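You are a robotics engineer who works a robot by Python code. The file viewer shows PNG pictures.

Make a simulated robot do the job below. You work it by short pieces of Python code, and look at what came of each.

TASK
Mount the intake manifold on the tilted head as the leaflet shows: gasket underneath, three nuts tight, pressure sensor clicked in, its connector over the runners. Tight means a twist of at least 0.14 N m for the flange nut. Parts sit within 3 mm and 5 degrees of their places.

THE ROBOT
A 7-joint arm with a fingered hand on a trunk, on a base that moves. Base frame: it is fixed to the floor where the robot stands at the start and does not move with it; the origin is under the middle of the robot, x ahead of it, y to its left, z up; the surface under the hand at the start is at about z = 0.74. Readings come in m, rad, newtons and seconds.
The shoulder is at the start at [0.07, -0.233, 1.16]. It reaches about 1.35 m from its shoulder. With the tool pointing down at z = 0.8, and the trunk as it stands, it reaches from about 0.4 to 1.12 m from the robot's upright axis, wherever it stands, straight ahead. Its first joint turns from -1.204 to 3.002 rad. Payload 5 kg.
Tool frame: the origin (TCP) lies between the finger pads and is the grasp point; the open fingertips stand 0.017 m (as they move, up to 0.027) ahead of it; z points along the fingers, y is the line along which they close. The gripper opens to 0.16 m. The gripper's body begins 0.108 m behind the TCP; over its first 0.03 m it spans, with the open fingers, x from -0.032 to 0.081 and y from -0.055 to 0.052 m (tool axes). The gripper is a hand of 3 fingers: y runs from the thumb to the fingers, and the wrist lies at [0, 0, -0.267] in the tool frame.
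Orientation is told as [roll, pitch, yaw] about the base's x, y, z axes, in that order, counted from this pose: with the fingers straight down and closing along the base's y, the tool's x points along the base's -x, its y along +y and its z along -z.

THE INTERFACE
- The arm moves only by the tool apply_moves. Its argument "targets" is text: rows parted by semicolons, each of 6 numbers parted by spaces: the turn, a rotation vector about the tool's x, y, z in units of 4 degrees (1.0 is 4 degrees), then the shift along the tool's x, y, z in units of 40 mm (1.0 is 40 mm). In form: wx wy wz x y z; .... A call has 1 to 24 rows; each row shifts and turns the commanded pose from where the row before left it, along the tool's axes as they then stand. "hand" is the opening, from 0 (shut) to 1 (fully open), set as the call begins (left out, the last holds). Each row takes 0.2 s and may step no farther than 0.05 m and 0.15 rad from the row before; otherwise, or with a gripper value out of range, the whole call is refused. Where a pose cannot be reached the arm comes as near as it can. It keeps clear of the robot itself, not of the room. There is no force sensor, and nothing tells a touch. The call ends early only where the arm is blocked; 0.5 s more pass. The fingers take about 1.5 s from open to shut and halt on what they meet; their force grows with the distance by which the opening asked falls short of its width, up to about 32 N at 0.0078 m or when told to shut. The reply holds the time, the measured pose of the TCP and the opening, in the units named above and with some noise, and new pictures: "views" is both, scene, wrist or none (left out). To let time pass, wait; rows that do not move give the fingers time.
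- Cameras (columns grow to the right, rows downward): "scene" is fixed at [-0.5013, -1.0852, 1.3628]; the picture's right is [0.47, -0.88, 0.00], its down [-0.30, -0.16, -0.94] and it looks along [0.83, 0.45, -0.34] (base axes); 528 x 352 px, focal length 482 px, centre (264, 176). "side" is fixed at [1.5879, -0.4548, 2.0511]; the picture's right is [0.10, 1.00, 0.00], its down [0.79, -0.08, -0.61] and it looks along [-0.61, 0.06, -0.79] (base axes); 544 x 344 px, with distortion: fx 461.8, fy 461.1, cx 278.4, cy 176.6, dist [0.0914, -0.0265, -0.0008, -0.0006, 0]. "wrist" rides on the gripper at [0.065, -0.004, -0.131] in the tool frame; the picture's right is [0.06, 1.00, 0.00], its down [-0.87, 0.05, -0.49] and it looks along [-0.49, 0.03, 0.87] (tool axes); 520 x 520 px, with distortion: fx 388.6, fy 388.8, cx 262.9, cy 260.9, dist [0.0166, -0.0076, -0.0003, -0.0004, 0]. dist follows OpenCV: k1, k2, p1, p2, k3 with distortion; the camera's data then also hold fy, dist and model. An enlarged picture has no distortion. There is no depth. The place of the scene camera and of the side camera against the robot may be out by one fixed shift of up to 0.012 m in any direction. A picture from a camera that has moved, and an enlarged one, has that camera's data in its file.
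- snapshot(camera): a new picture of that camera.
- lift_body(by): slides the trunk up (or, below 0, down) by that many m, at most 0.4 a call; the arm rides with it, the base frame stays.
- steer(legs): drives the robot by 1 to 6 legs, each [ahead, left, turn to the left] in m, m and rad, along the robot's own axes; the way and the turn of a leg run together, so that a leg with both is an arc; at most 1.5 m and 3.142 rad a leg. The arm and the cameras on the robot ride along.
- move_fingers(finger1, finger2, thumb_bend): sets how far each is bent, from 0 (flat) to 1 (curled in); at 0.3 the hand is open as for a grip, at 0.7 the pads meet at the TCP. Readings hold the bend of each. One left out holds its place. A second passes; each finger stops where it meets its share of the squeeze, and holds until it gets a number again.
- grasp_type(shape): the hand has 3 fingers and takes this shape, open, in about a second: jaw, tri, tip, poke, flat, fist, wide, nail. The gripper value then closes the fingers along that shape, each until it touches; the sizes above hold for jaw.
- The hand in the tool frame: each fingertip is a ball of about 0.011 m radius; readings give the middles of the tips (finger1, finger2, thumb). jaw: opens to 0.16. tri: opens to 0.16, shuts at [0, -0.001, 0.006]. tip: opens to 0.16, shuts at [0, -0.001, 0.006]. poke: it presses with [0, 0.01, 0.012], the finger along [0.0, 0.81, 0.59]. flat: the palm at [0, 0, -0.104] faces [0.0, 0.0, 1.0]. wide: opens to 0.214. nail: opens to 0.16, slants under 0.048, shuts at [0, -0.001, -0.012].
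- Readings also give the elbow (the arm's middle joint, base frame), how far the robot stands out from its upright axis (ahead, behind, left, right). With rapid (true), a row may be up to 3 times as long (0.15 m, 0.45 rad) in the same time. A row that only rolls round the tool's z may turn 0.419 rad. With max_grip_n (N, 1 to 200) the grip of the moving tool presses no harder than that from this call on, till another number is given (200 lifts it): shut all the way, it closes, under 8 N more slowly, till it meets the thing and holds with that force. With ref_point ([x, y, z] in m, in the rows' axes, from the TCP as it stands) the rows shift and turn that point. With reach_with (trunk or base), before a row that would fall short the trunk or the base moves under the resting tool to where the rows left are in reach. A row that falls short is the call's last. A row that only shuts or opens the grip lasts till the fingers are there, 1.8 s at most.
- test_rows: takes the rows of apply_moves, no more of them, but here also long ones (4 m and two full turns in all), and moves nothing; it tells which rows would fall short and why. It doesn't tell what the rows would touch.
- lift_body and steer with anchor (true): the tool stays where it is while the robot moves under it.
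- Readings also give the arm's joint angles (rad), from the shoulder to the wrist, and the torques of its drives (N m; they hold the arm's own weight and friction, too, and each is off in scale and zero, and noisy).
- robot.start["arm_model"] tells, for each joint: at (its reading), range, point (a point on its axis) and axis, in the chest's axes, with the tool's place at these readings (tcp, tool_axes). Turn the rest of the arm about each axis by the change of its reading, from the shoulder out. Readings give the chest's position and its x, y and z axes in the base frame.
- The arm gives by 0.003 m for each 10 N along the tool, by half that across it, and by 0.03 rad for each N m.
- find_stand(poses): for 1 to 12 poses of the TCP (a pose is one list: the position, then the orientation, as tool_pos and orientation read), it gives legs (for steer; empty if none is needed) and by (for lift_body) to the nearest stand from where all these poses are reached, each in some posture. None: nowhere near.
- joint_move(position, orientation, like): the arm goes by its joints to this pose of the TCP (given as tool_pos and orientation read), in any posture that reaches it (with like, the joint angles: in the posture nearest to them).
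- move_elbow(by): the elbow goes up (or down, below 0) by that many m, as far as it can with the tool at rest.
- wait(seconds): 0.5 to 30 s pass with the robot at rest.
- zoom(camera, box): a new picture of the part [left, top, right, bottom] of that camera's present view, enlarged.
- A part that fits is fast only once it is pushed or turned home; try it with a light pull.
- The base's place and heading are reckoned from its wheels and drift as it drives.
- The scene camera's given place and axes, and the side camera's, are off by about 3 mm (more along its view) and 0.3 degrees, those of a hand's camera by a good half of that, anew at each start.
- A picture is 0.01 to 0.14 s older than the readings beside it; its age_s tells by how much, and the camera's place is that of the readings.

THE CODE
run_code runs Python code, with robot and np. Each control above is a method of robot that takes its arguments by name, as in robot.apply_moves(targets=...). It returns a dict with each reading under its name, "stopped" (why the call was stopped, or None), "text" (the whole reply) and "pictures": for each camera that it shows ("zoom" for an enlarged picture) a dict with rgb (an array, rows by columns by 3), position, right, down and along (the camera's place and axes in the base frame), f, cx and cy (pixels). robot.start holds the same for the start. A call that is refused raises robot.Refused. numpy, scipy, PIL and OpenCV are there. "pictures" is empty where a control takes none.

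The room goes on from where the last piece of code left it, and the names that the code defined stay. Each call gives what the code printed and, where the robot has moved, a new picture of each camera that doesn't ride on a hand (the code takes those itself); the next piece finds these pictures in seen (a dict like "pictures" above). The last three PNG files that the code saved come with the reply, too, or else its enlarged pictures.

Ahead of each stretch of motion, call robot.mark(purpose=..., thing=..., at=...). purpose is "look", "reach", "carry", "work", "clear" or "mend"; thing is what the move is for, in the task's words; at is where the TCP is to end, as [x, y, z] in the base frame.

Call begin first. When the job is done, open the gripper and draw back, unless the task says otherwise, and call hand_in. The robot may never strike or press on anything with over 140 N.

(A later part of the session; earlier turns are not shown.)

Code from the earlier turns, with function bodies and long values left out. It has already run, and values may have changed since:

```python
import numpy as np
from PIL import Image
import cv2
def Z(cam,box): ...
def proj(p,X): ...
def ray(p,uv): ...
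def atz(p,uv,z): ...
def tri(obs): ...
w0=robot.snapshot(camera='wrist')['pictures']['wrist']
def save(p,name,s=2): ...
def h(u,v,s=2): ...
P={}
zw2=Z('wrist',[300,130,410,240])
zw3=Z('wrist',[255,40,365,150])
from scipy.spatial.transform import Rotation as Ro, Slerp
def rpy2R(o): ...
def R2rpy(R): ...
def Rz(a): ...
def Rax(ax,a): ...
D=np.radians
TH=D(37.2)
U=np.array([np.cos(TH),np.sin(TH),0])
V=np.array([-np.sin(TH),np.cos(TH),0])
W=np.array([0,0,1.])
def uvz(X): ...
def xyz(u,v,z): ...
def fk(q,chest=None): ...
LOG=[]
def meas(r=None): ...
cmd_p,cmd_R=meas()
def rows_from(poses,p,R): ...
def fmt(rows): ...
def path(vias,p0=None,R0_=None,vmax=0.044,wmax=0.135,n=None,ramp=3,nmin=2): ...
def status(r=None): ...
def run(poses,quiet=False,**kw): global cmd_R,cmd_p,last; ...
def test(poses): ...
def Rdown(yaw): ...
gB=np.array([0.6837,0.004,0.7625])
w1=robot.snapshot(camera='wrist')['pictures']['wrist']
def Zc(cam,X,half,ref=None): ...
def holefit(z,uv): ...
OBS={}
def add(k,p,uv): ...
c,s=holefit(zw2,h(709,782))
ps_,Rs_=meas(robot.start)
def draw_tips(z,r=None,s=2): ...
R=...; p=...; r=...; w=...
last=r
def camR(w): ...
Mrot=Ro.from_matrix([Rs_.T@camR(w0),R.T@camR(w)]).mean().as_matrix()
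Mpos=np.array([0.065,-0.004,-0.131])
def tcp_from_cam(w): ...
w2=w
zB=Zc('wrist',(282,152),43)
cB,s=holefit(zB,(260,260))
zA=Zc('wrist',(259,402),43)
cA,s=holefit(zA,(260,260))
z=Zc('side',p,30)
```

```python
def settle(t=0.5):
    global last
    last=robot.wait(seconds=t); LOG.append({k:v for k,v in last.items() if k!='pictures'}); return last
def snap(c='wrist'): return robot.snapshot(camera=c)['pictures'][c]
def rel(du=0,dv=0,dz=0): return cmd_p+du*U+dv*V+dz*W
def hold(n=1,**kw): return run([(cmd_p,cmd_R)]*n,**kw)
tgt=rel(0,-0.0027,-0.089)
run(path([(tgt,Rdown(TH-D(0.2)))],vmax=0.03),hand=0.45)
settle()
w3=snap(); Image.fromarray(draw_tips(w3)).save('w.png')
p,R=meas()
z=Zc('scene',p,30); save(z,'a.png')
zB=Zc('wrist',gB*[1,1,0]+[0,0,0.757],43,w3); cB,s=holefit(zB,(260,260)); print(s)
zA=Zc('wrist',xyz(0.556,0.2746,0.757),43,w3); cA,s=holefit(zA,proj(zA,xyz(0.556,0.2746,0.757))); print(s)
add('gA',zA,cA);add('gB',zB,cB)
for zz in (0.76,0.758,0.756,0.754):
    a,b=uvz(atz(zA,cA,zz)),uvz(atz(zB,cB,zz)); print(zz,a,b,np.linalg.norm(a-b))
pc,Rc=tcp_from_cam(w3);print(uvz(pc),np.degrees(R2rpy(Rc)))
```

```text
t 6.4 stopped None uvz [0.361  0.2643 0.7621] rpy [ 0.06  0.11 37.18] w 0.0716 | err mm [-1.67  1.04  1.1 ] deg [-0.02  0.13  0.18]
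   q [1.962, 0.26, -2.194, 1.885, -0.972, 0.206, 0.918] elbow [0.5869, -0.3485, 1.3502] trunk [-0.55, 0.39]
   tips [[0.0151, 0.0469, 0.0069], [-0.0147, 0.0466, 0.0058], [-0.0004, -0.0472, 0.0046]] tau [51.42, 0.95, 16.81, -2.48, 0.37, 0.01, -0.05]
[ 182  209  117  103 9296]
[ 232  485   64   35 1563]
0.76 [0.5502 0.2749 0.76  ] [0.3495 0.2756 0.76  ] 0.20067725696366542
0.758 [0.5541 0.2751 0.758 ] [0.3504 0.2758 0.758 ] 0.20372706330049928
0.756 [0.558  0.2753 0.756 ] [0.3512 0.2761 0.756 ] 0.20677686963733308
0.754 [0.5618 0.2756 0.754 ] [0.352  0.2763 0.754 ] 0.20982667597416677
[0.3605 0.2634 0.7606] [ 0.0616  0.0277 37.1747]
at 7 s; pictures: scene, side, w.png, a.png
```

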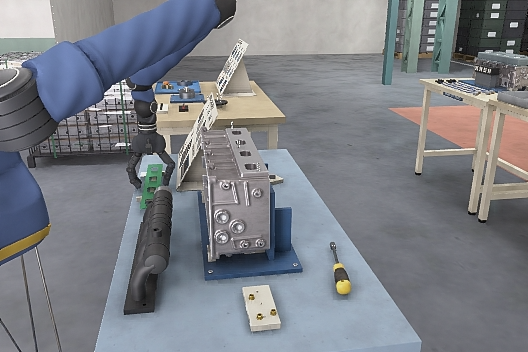

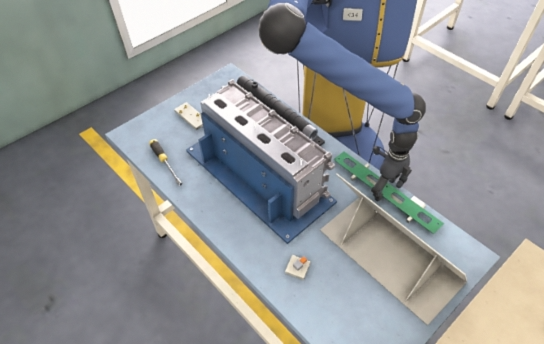

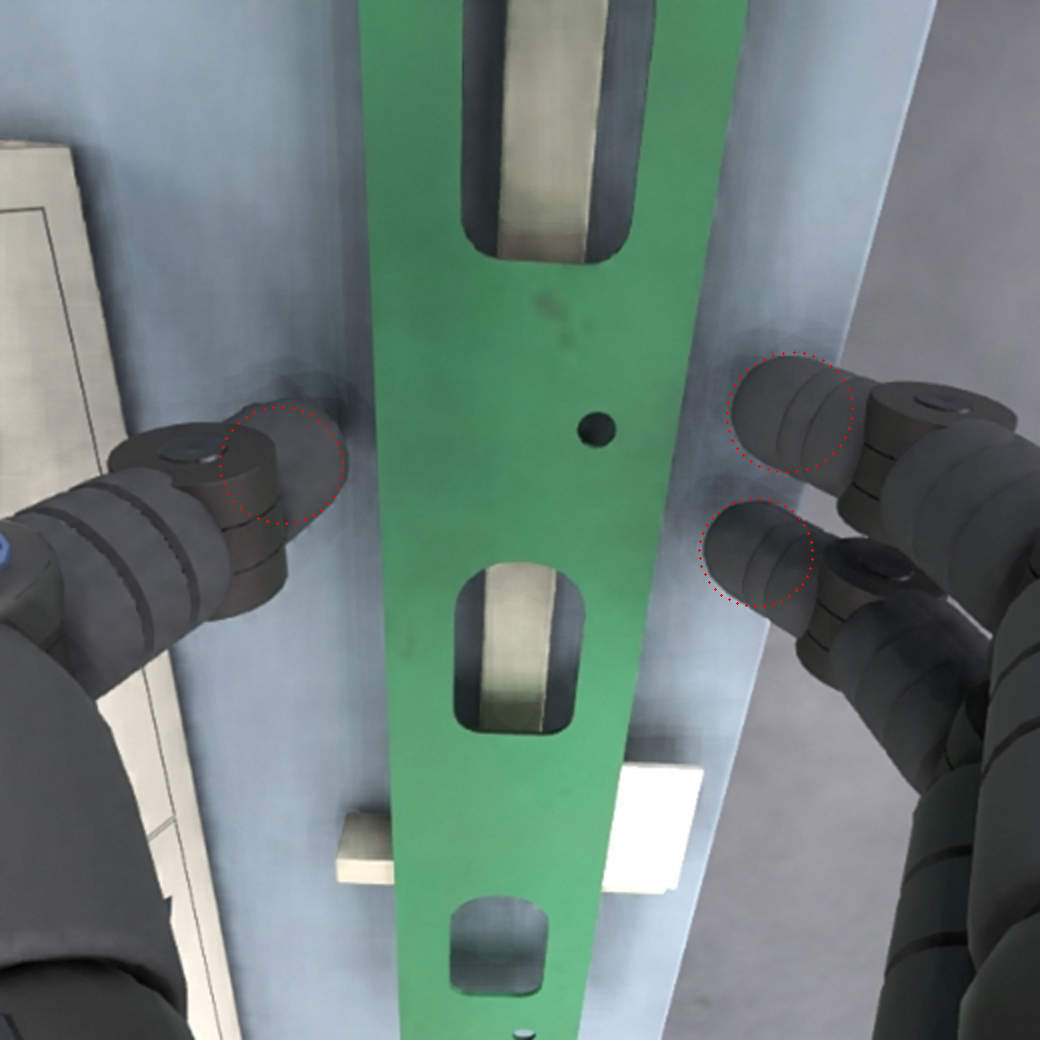

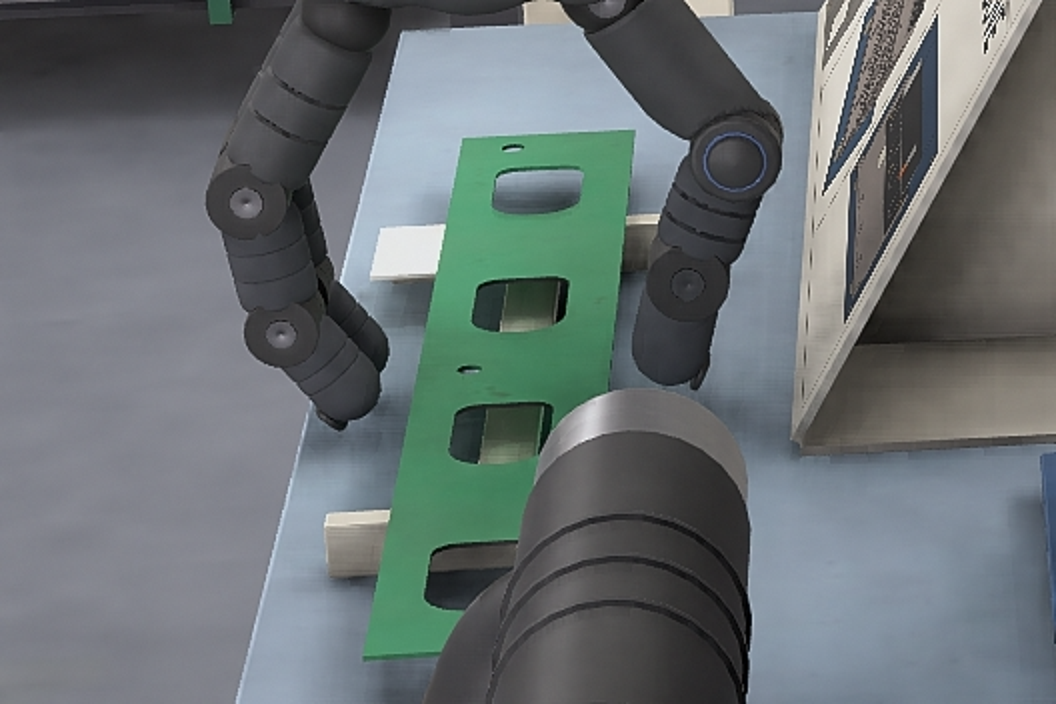

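```python
run([(rel(0,-0.0012,0),cmd_R)]*5,hand=0.0,max_grip_n=20)
settle()
w4=snap(); save(w4,'a.png')
status()
```

```text
t 8.4 stopped None uvz [0.3598 0.2637 0.7615] rpy [ 0.06  0.06 37.24] w 0.0416 | err mm [-2.94  1.57  0.5 ] deg [0.01 0.08 0.24]
   q [1.962, 0.262, -2.196, 1.887, -0.972, 0.202, 0.916] elbow [0.587, -0.3469, 1.3525] trunk [-0.55, 0.39]
   tips [[0.0155, 0.0258, 0.0046], [-0.0151, 0.0273, 0.0047], [0.0007, -0.0242, 0.001]] tau [49.91, -0.89, 16.64, -2.47, 0.27, -0.28, 0.25]
t 8.9 stopped None uvz [0.3598 0.2637 0.7616] rpy [ 0.06  0.06 37.24] w 0.0243 | err mm [-2.94  1.57  0.6 ] deg [0.01 0.08 0.24]
   q [1.962, 0.262, -2.196, 1.887, -0.972, 0.202, 0.916] elbow [0.587, -0.3469, 1.3525] trunk [-0.55, 0.39]
   tips [[0.0151, 0.0144, 0.0027], [-0.0153, 0.0137, 0.0025], [0.0001, -0.0111, -0.0011]] tau [50.05, 0.08, 15.56, -3.67, 0.49, -0.15, -0.04]
at 9 s; pictures: scene, side, a.png
```

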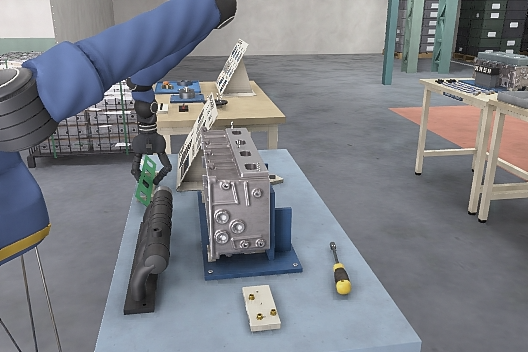

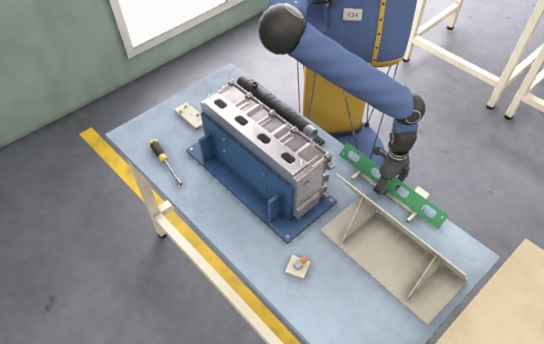

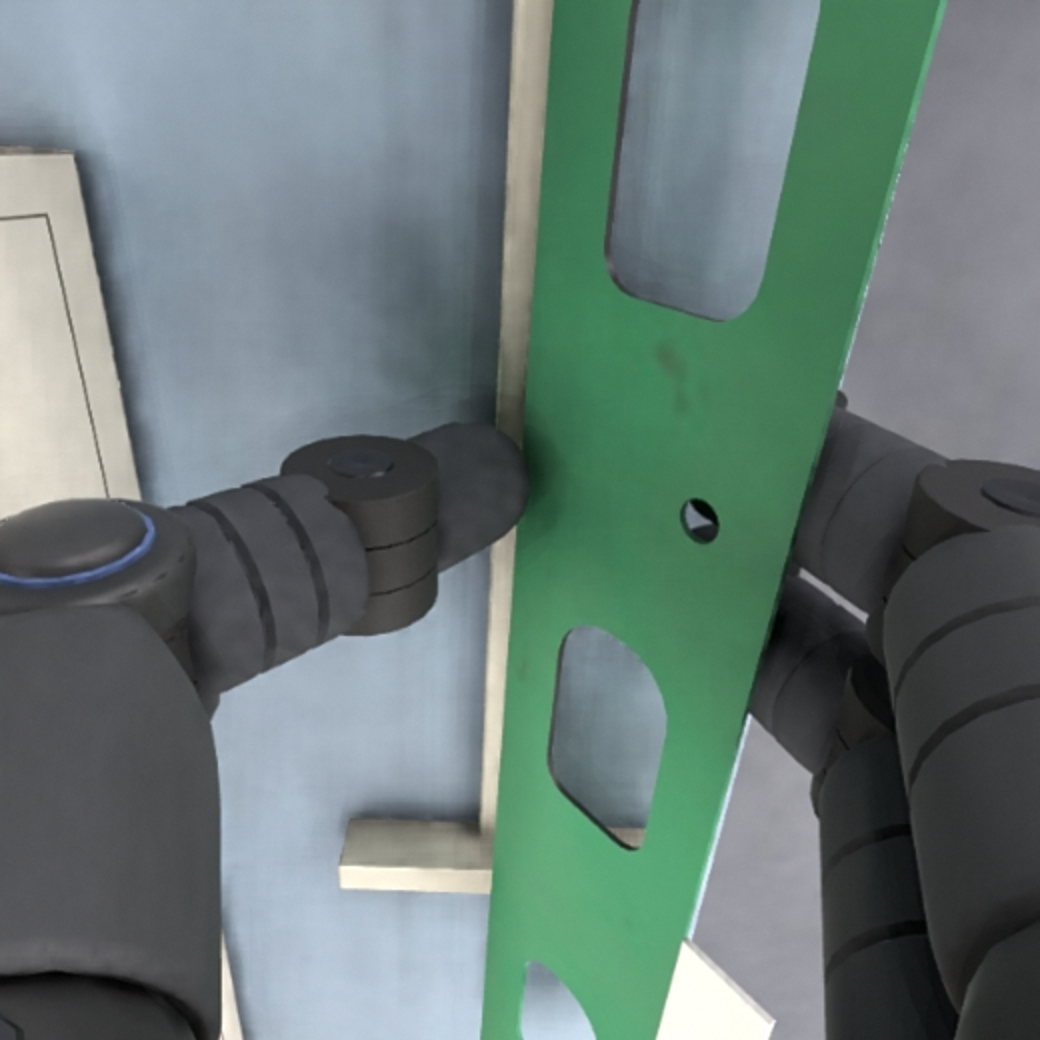

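```python
p,R=meas()
z=Zc('scene',p,30); save(z,'a.png')
z=Zc('side',p,45); save(z,'b.png')
print(last['text'])
```

```text
clock: 8.9
tool_pos: [0.6991, -0.0013, 0.7616]
orientation: [0.001, 0.001, 0.65]
width: 0.0243
shape: jaw
bend: [0.7, 0.7, 0.66]
fingertips: [[0.0151, 0.0144, 0.0027], [-0.0153, 0.0137, 0.0025], [0.0001, -0.0111, -0.0011]]
joint angles: [1.962, 0.262, -2.196, 1.887, -0.972, 0.202, 0.916]
joint torques: [50.05, 0.08, 15.56, -3.67, 0.49, -0.15, -0.04]
elbow: [0.587, -0.3469, 1.3525]
trunk travel left (down, up): [-0.55, 0.39]
robot x, y, heading: [0.0024, -0.0021, 0.004]
stands out: [0.756, 0.28, 0.28, 0.44]
chest position: [0.0061, -0.0022, 1.1596]
chest axes: [[1.0, 0.0, -0.0049], [0.0, 1.0, 0.0023], [0.0049, -0.0023, 1.0]]
at 9 s; pictures: a.png, b.png
```

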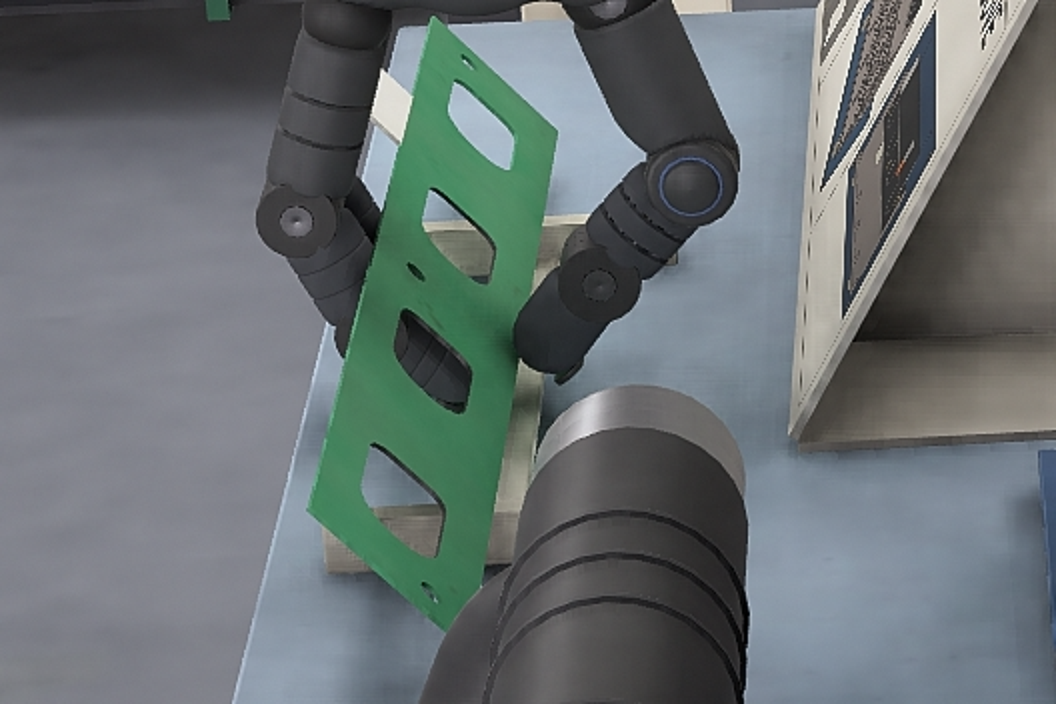

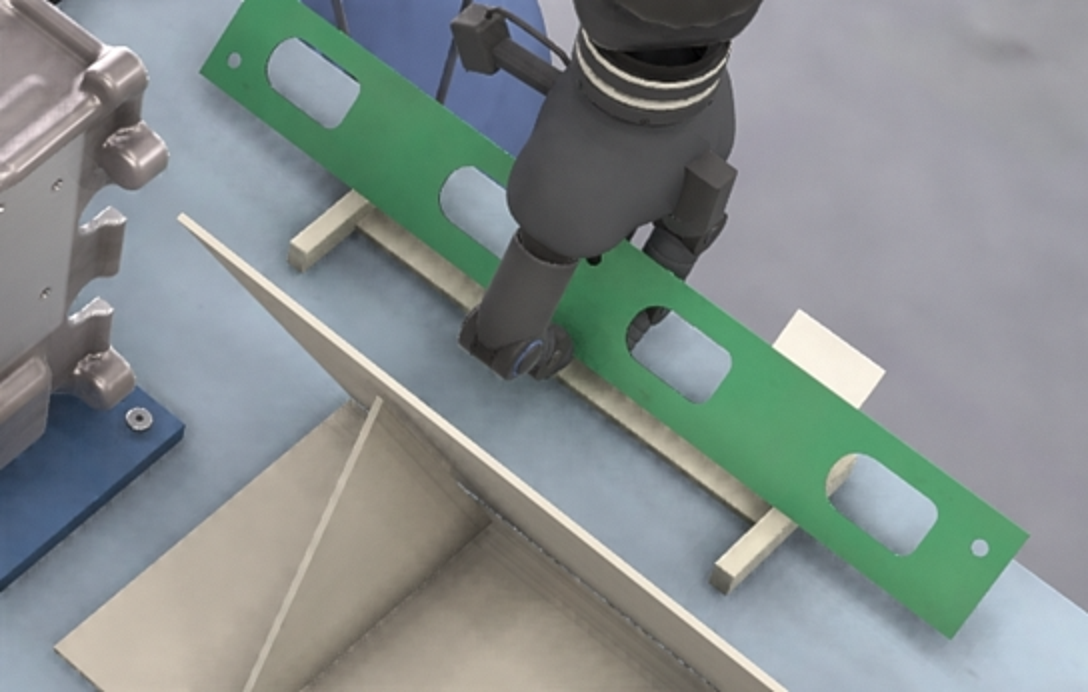

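```python
# stand heights from the side and wrist pictures
print('crossbar end top',uvz(tri([(w3,h(338,882)),(w2,h(380,666))])[0]))
robot.mark(purpose='mend',thing='gasket',at=[float(x) for x in rel(0,-0.022,0.007)])
run(path([(rel(0,-0.004,0.007),cmd_R),(rel(0,-0.022,0.007),cmd_R)],vmax=0.008))
p,R=meas()
z=Zc('scene',p,30); save(z,'a.png')
save(snap(),'w.png',1)
```

```text
crossbar end top [0.486  0.2201 0.7563]
t 10.6 stopped None uvz [0.3621 0.241  0.7685] rpy [ 0.06  0.06 37.24] w 0.007 | err mm [-0.55  0.91  0.5 ] deg [0.01 0.08 0.24]
   q [1.969, 0.286, -2.201, 1.868, -0.977, 0.22, 0.876] elbow [0.5831, -0.3636, 1.3535] trunk [-0.55, 0.39]
   tips [[0.015, 0.0096, 0.005], [-0.0146, 0.0102, 0.0042], [0.0, -0.0091, 0.0023]] tau [52.03, 0.53, 15.42, -3.16, 0.03, -0.21, 0.18]
at 11 s; pictures: scene, side, a.png, w.png
```

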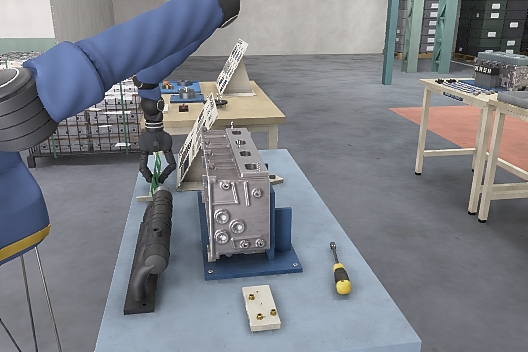

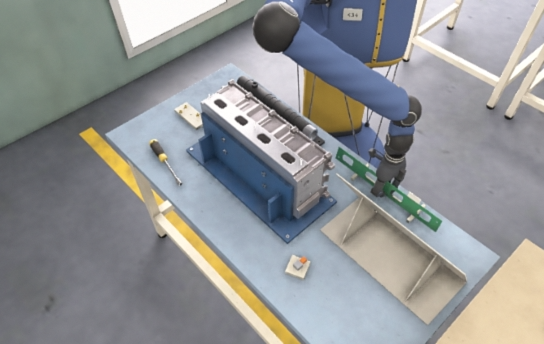

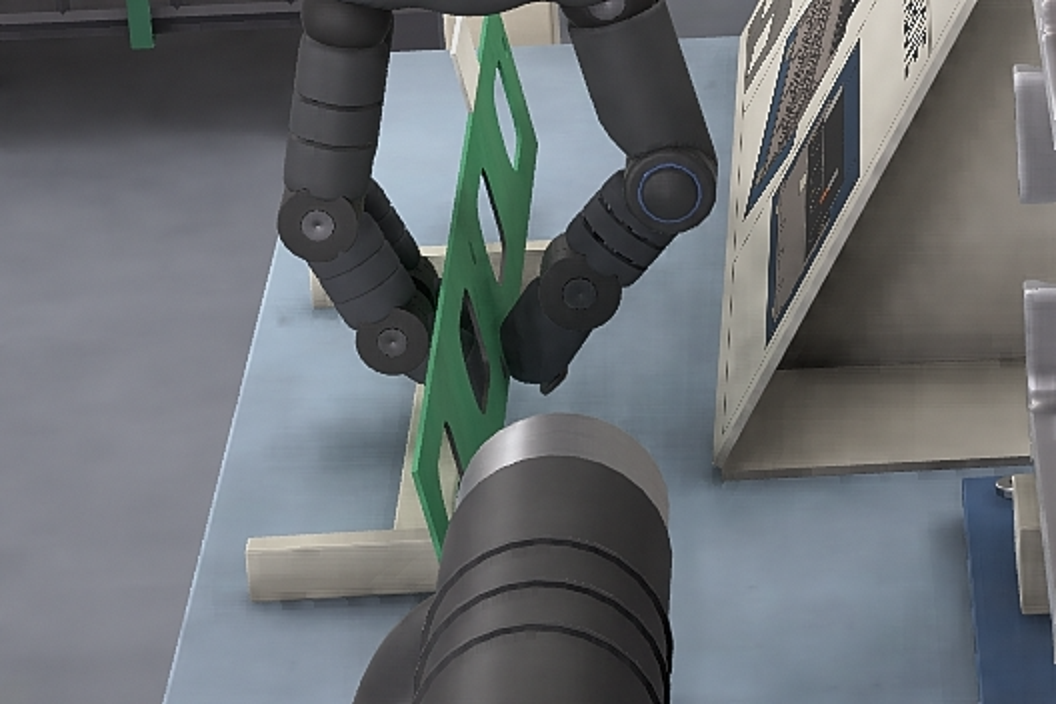

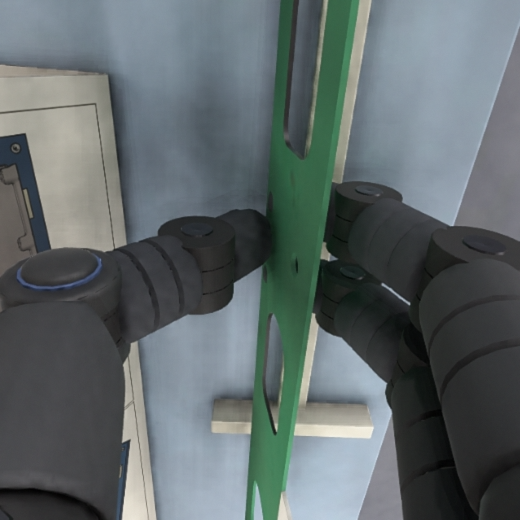

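```python
last=robot.move_fingers(finger1=0.56,finger2=0.56); status(); 
p,R=meas(); z=Zc('scene',p,30); save(z,'a.png',1)
last=robot.move_fingers(finger1=0.40,finger2=0.40); status()
z=Zc('scene',p,30); save(z,'b.png',1)
save(snap(),'w.png',1)
```

```text
t 11.9 stopped None uvz [0.3617 0.2408 0.7688] rpy [ 0.06  0.06 37.24] w 0.0312 | err mm [-0.95  0.72  0.8 ] deg [0.01 0.08 0.24]
   q [1.97, 0.286, -2.201, 1.869, -0.979, 0.22, 0.878] elbow [0.5831, -0.3636, 1.3535] trunk [-0.55, 0.39]
   tips [[0.0159, 0.0348, 0.005], [-0.0147, 0.0337, 0.0048], [-0.0006, -0.0091, 0.0011]] tau [49.97, -1.01, 16.84, -3.0, 0.44, -0.06, 0.08]
t 13.3 stopped None uvz [0.3617 0.2408 0.7688] rpy [ 0.06  0.06 37.24] w 0.0652 | err mm [-0.95  0.72  0.8 ] deg [0.01 0.08 0.24]
   q [1.97, 0.286, -2.201, 1.869, -0.979, 0.22, 0.876] elbow [0.5834, -0.3606, 1.3533] trunk [-0.55, 0.39]
   tips [[0.0147, 0.0702, 0.0073], [-0.0152, 0.0698, 0.0062], [0.0001, -0.009, 0.0015]] tau [49.2, 0.32, 14.73, -3.86, 0.6, -0.05, 0.27]
at 13 s; pictures: scene, side, a.png, b.png, w.png
```

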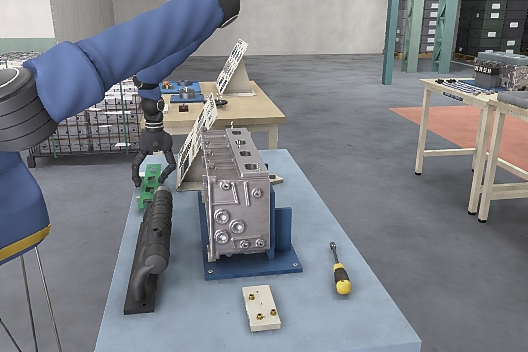

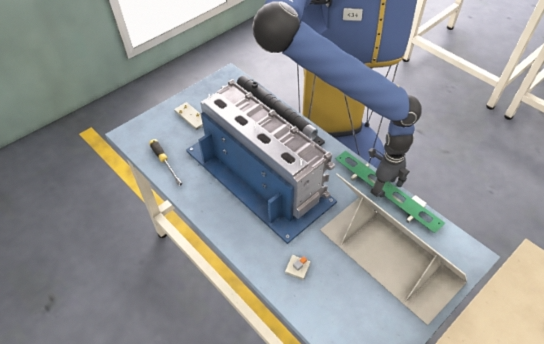

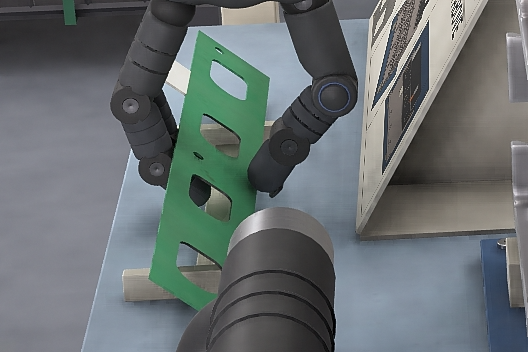

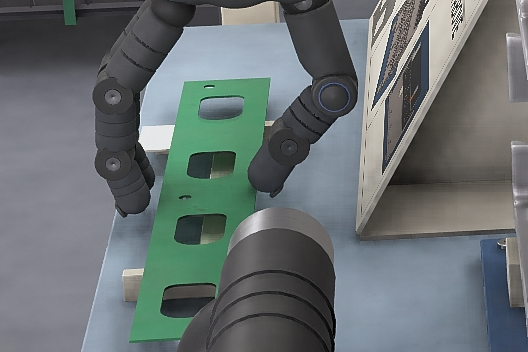

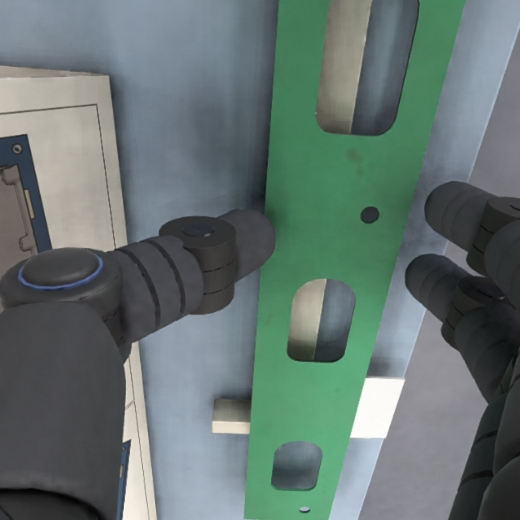

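```python
robot.mark(purpose='mend',thing='gasket',at=[float(x) for x in rel(0,0,-0.006)])
run(path([(rel(0,0.001,-0.006),cmd_R)],vmax=0.008),max_grip_n=8)
last=robot.move_fingers(finger1=0.44,finger2=0.44,thumb_bend=0.70); status(); print(last['bend'])
p,R=meas(); z=Zc('scene',p,30); save(z,'a.png',2)
settle(1.0); status(); print(last['bend'])
z=Zc('scene',p,30); save(z,'b.png',2)
save(snap(),'w.png',1)
```

```text
t 14.2 stopped None uvz [0.3607 0.2426 0.7637] rpy [ 0.06  0.06 37.24] w 0.0653 | err mm [-1.98  1.5   1.7 ] deg [0.01 0.08 0.24]
   q [1.963, 0.284, -2.203, 1.869, -0.977, 0.213, 0.88] elbow [0.5837, -0.3601, 1.3505] trunk [-0.55, 0.39]
   tips [[0.0151, 0.0702, 0.0058], [-0.0152, 0.0698, 0.0062], [-0.0004, -0.0083, 0.0011]] tau [49.54, 0.47, 15.48, -2.63, 0.3, -0.03, 0.11]
t 15.3 stopped None uvz [0.3608 0.2427 0.7641] rpy [ 0.06  0.06 37.24] w 0.063 | err mm [-1.92  1.58  2.1 ] deg [0.01 0.08 0.24]
   q [1.963, 0.284, -2.203, 1.869, -0.977, 0.213, 0.878] elbow [0.5855, -0.3614, 1.3539] trunk [-0.55, 0.39]
   tips [[0.0137, 0.0624, 0.0062], [-0.0147, 0.0621, 0.0071], [0.0, -0.0127, 0.0066]] tau [50.76, -0.16, 14.37, -3.41, 0.15, -0.06, 0.27]
[0.44, 0.44, 0.7]
t 16.3 stopped None uvz [0.3608 0.2427 0.764 ] rpy [ 0.06  0.06 37.24] w 0.0626 | err mm [-1.92  1.58  2.  ] deg [0.01 0.08 0.24]
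   q [1.963, 0.284, -2.203, 1.869, -0.977, 0.213, 0.878] elbow [0.5855, -0.3614, 1.3539] trunk [-0.55, 0.39]
   tips [[0.0137, 0.0624, 0.0062], [-0.0147, 0.0621, 0.0071], [0.0, -0.0127, 0.0066]] tau [50.14, 0.66, 13.68, -3.5, -0.01, -0.27, -0.01]
[0.44, 0.44, 0.7]
at 16 s; pictures: scene, side, a.png, b.png, w.png
```

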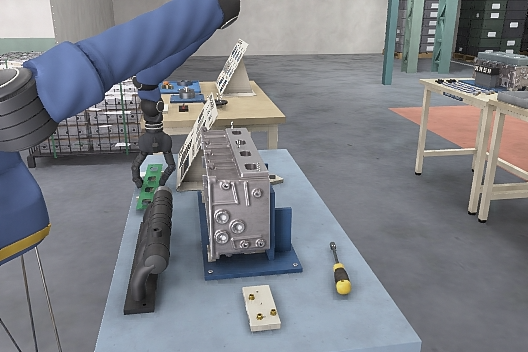

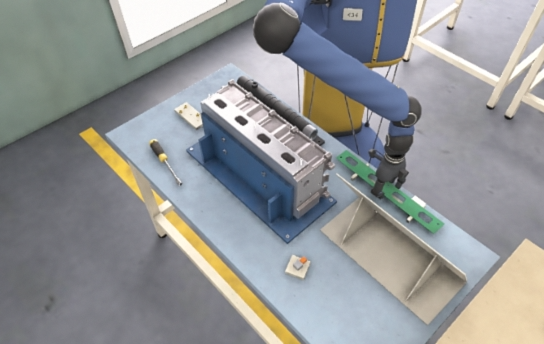

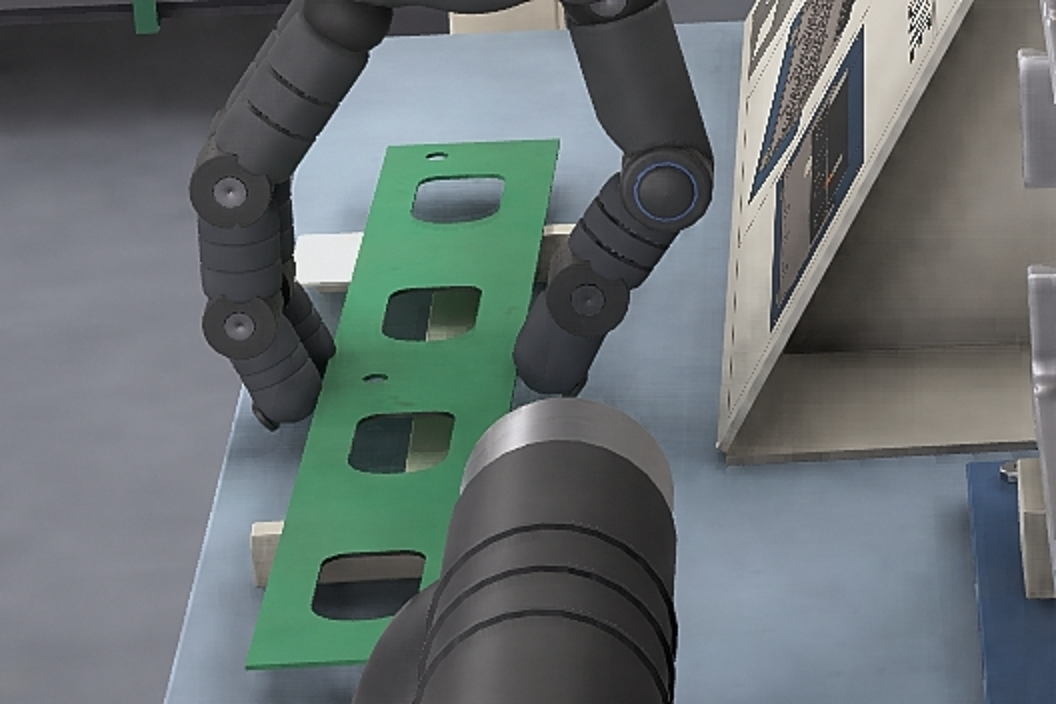

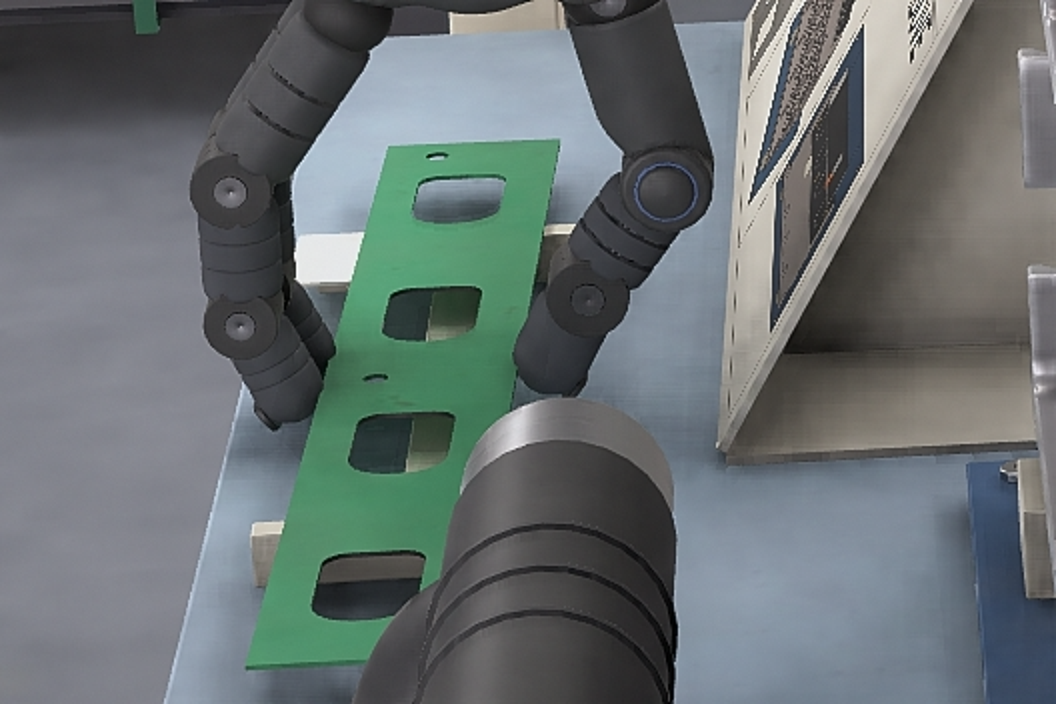

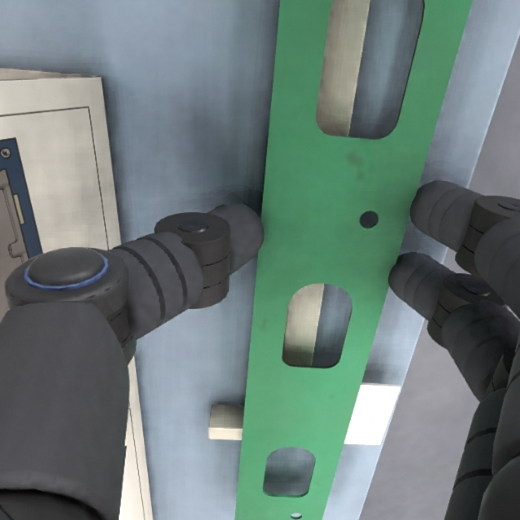

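```python
wa=snap()
last=robot.move_fingers(finger1=0.447,finger2=0.447); status()
wb=snap()
robot.mark(purpose='carry',thing='gasket',at=[float(x) for x in xyz(0.01,-0.04,1.03)])
run(path([(rel(0,0,0.02),cmd_R)],vmax=0.012))
p,R=meas(); z=Zc('scene',p,30); save(z,'a.png',2)
wc=snap()
Image.fromarray(np.hstack([wa['rgb'],wb['rgb'],wc['rgb']])).save('w.png')
```

```text
t 17.4 stopped None uvz [0.3607 0.2425 0.764 ] rpy [ 0.06  0.06 37.18] w 0.0621 | err mm [-1.96  1.36  2.  ] deg [0.01 0.08 0.18]
   q [1.963, 0.284, -2.203, 1.869, -0.977, 0.213, 0.878] elbow [0.5822, -0.3625, 1.3504] trunk [-0.55, 0.39]
   tips [[0.0153, 0.0629, 0.0066], [-0.0157, 0.0635, 0.0056], [-0.0002, -0.0116, 0.0046]] tau [49.86, -0.58, 15.15, -3.2, 0.4, 0.0, -0.15]
t 18.9 stopped None uvz [0.3618 0.2423 0.783 ] rpy [ 0.06  0.06 37.24] w 0.0601 | err mm [-0.86  1.16  1.  ] deg [0.01 0.08 0.24]
   q [1.995, 0.286, -2.199, 1.876, -0.979, 0.239, 0.883] elbow [0.5775, -0.3656, 1.3627] trunk [-0.55, 0.39]
   tips [[0.0154, 0.0621, 0.0072], [-0.0146, 0.0616, 0.0076], [0.0, -0.0121, 0.0036]] tau [49.28, 0.7, 13.98, -3.4, 0.3, 0.07, 0.11]
at 19 s; pictures: scene, side, a.png, w.png
```

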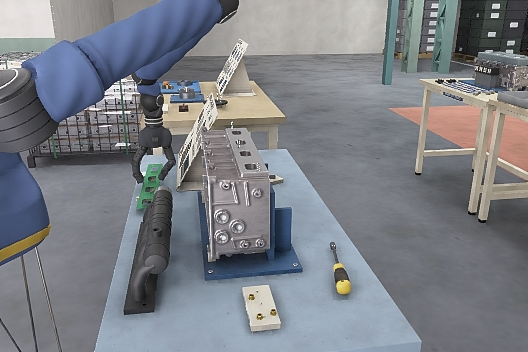

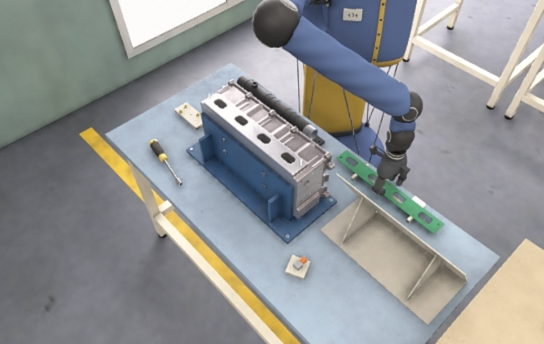

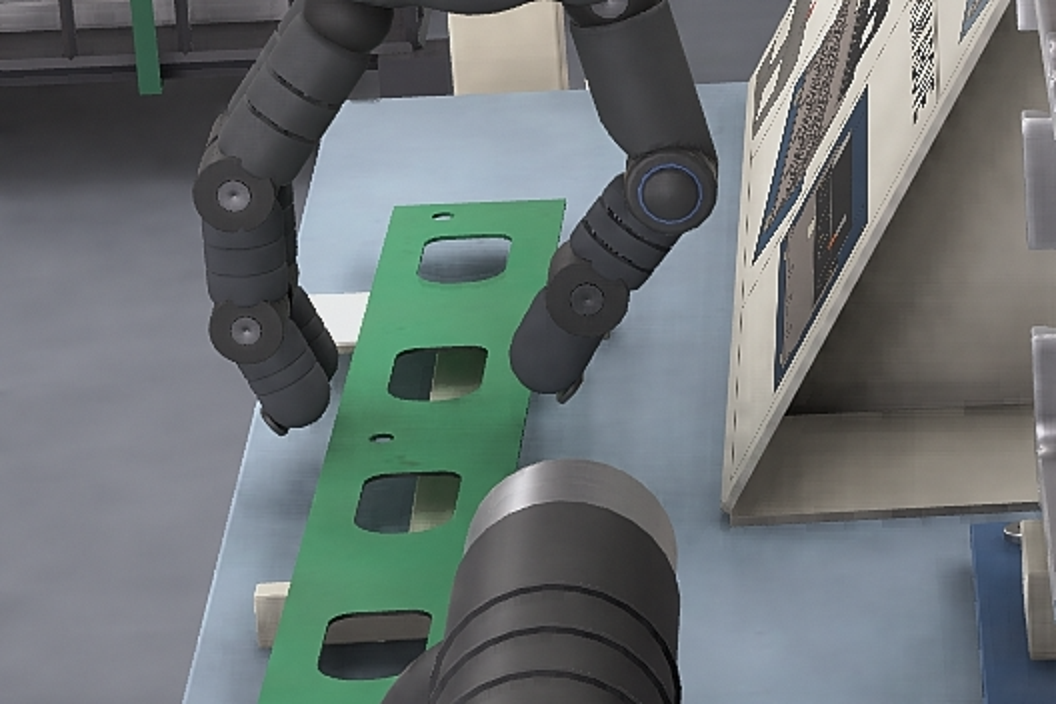

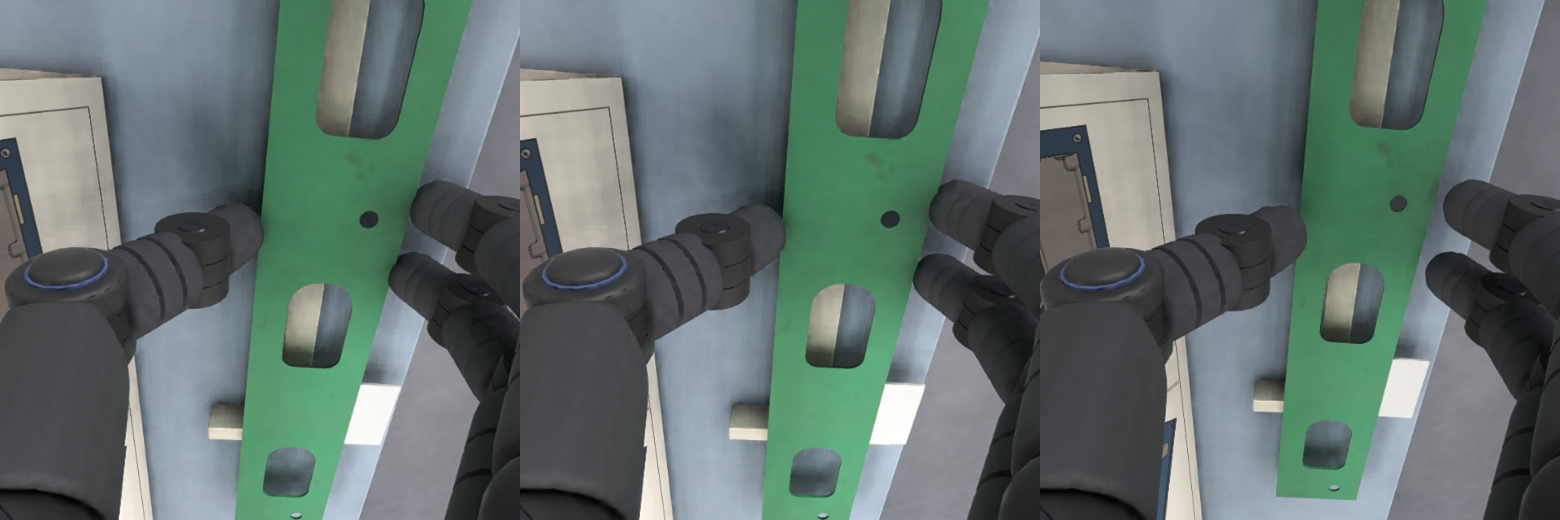

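```python
robot.mark(purpose='mend',thing='gasket',at=[float(x) for x in rel(0,0,-0.025)])
last=robot.move_fingers(finger1=0.40,finger2=0.40,thumb_bend=0.675)
Rg2=Rax(U,D(1.0))@Rdown(TH-D(0.2))
run(path([(rel(0,0,-0.0255),Rg2)],vmax=0.012))
settle()
p,R=meas(); z=Zc('scene',p+0.025*V,29); save(z,'a.png',2); zs8=z
wa=snap(); save(wa,'w.png',1)
zB=Zc('wrist',xyz(0.352,0.281,0.757),43,wa); cB,s=holefit(zB,(260,260)); print('B',uvz(atz(zB,cB,0.757)))
```

```text
t 21.3 stopped None uvz [0.3611 0.2418 0.7595] rpy [ 0.57 -0.11 37.24] w 0.0741 | err mm [-1.58  0.7   3.  ] deg [-0.27 -0.35  0.24]
   q [1.958, 0.288, -2.208, 1.866, -0.967, 0.213, 0.873] elbow [0.5867, -0.3629, 1.3472] trunk [-0.55, 0.39]
   tips [[0.0155, 0.0699, 0.0066], [-0.0148, 0.0699, 0.0063], [0.0001, -0.0166, 0.005]] tau [49.54, -2.55, 14.49, -2.88, 0.31, 0.11, 0.32]
B [0.3514 0.2801 0.757 ]
at 22 s; pictures: scene, side, a.png, w.png
```

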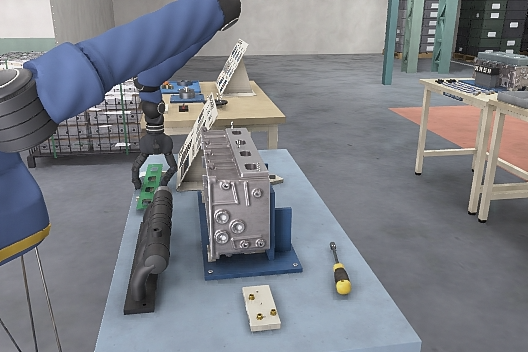

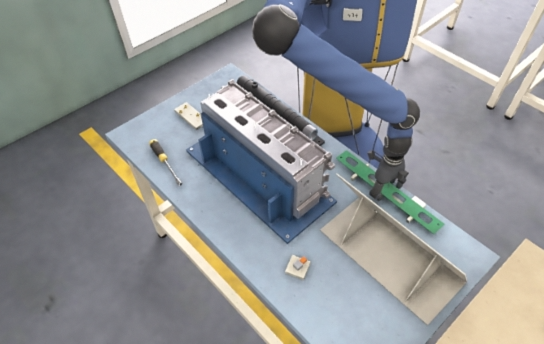

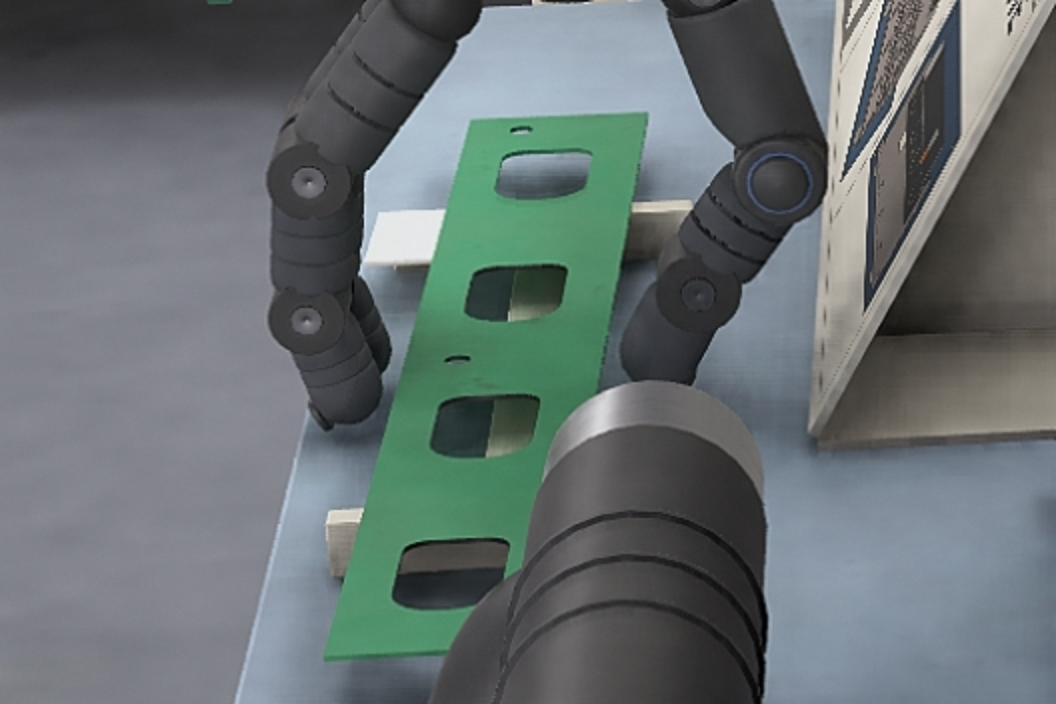

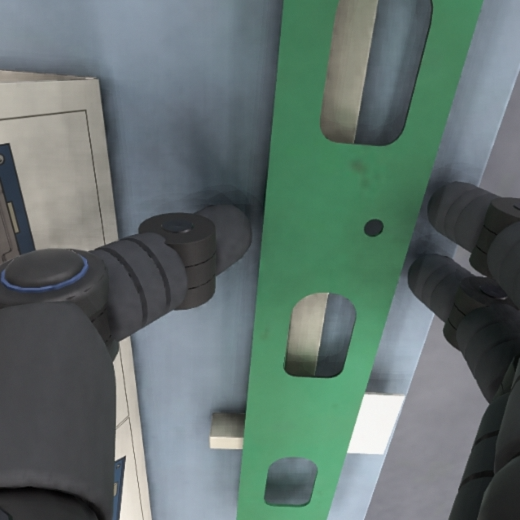

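```python
last=robot.move_fingers(finger1=0.447,finger2=0.447,thumb_bend=0.70); status()
wb=snap(); z=Zc('scene',p+0.025*V,29); save(z,'a.png',2)
robot.mark(purpose='carry',thing='gasket',at=[float(x) for x in xyz(0.01,-0.04,1.03)])
run(path([(rel(0,0,0.022),cmd_R)],vmax=0.012))
p,R=meas(); z=Zc('scene',p+0.025*V,29); save(z,'b.png',2)
wc=snap()
Image.fromarray(np.hstack([wb['rgb'],wc['rgb']])).save('w.png')
```

```text
t 23.1 stopped None uvz [0.3609 0.2416 0.7595] rpy [ 0.86  0.29 37.24] w 0.0612 | err mm [-1.77  0.46  3.  ] deg [-0.28  0.14  0.24]
   q [1.958, 0.288, -2.208, 1.861, -0.969, 0.223, 0.869] elbow [0.5867, -0.3629, 1.3472] trunk [-0.55, 0.39]
   tips [[0.0144, 0.0645, 0.0066], [-0.0146, 0.0637, 0.006], [-0.0005, -0.01, 0.0044]] tau [47.36, -1.32, 14.74, -3.41, 0.52, 0.1, 0.02]
t 24.6 stopped None uvz [0.36   0.241  0.7794] rpy [ 0.92  0.29 37.24] w 0.0626 | err mm [-2.69 -0.09  0.9 ] deg [-0.24  0.18  0.24]
   q [1.99, 0.295, -2.199, 1.871, -0.976, 0.253, 0.873] elbow [0.5789, -0.3661, 1.358] trunk [-0.55, 0.39]
   tips [[0.0152, 0.0643, 0.0061], [-0.0146, 0.0637, 0.006], [0.0002, -0.0123, 0.0045]] tau [50.01, -0.62, 15.51, -3.53, 0.27, -0.2, 0.04]
at 25 s; pictures: scene, side, a.png, b.png, w.png
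```

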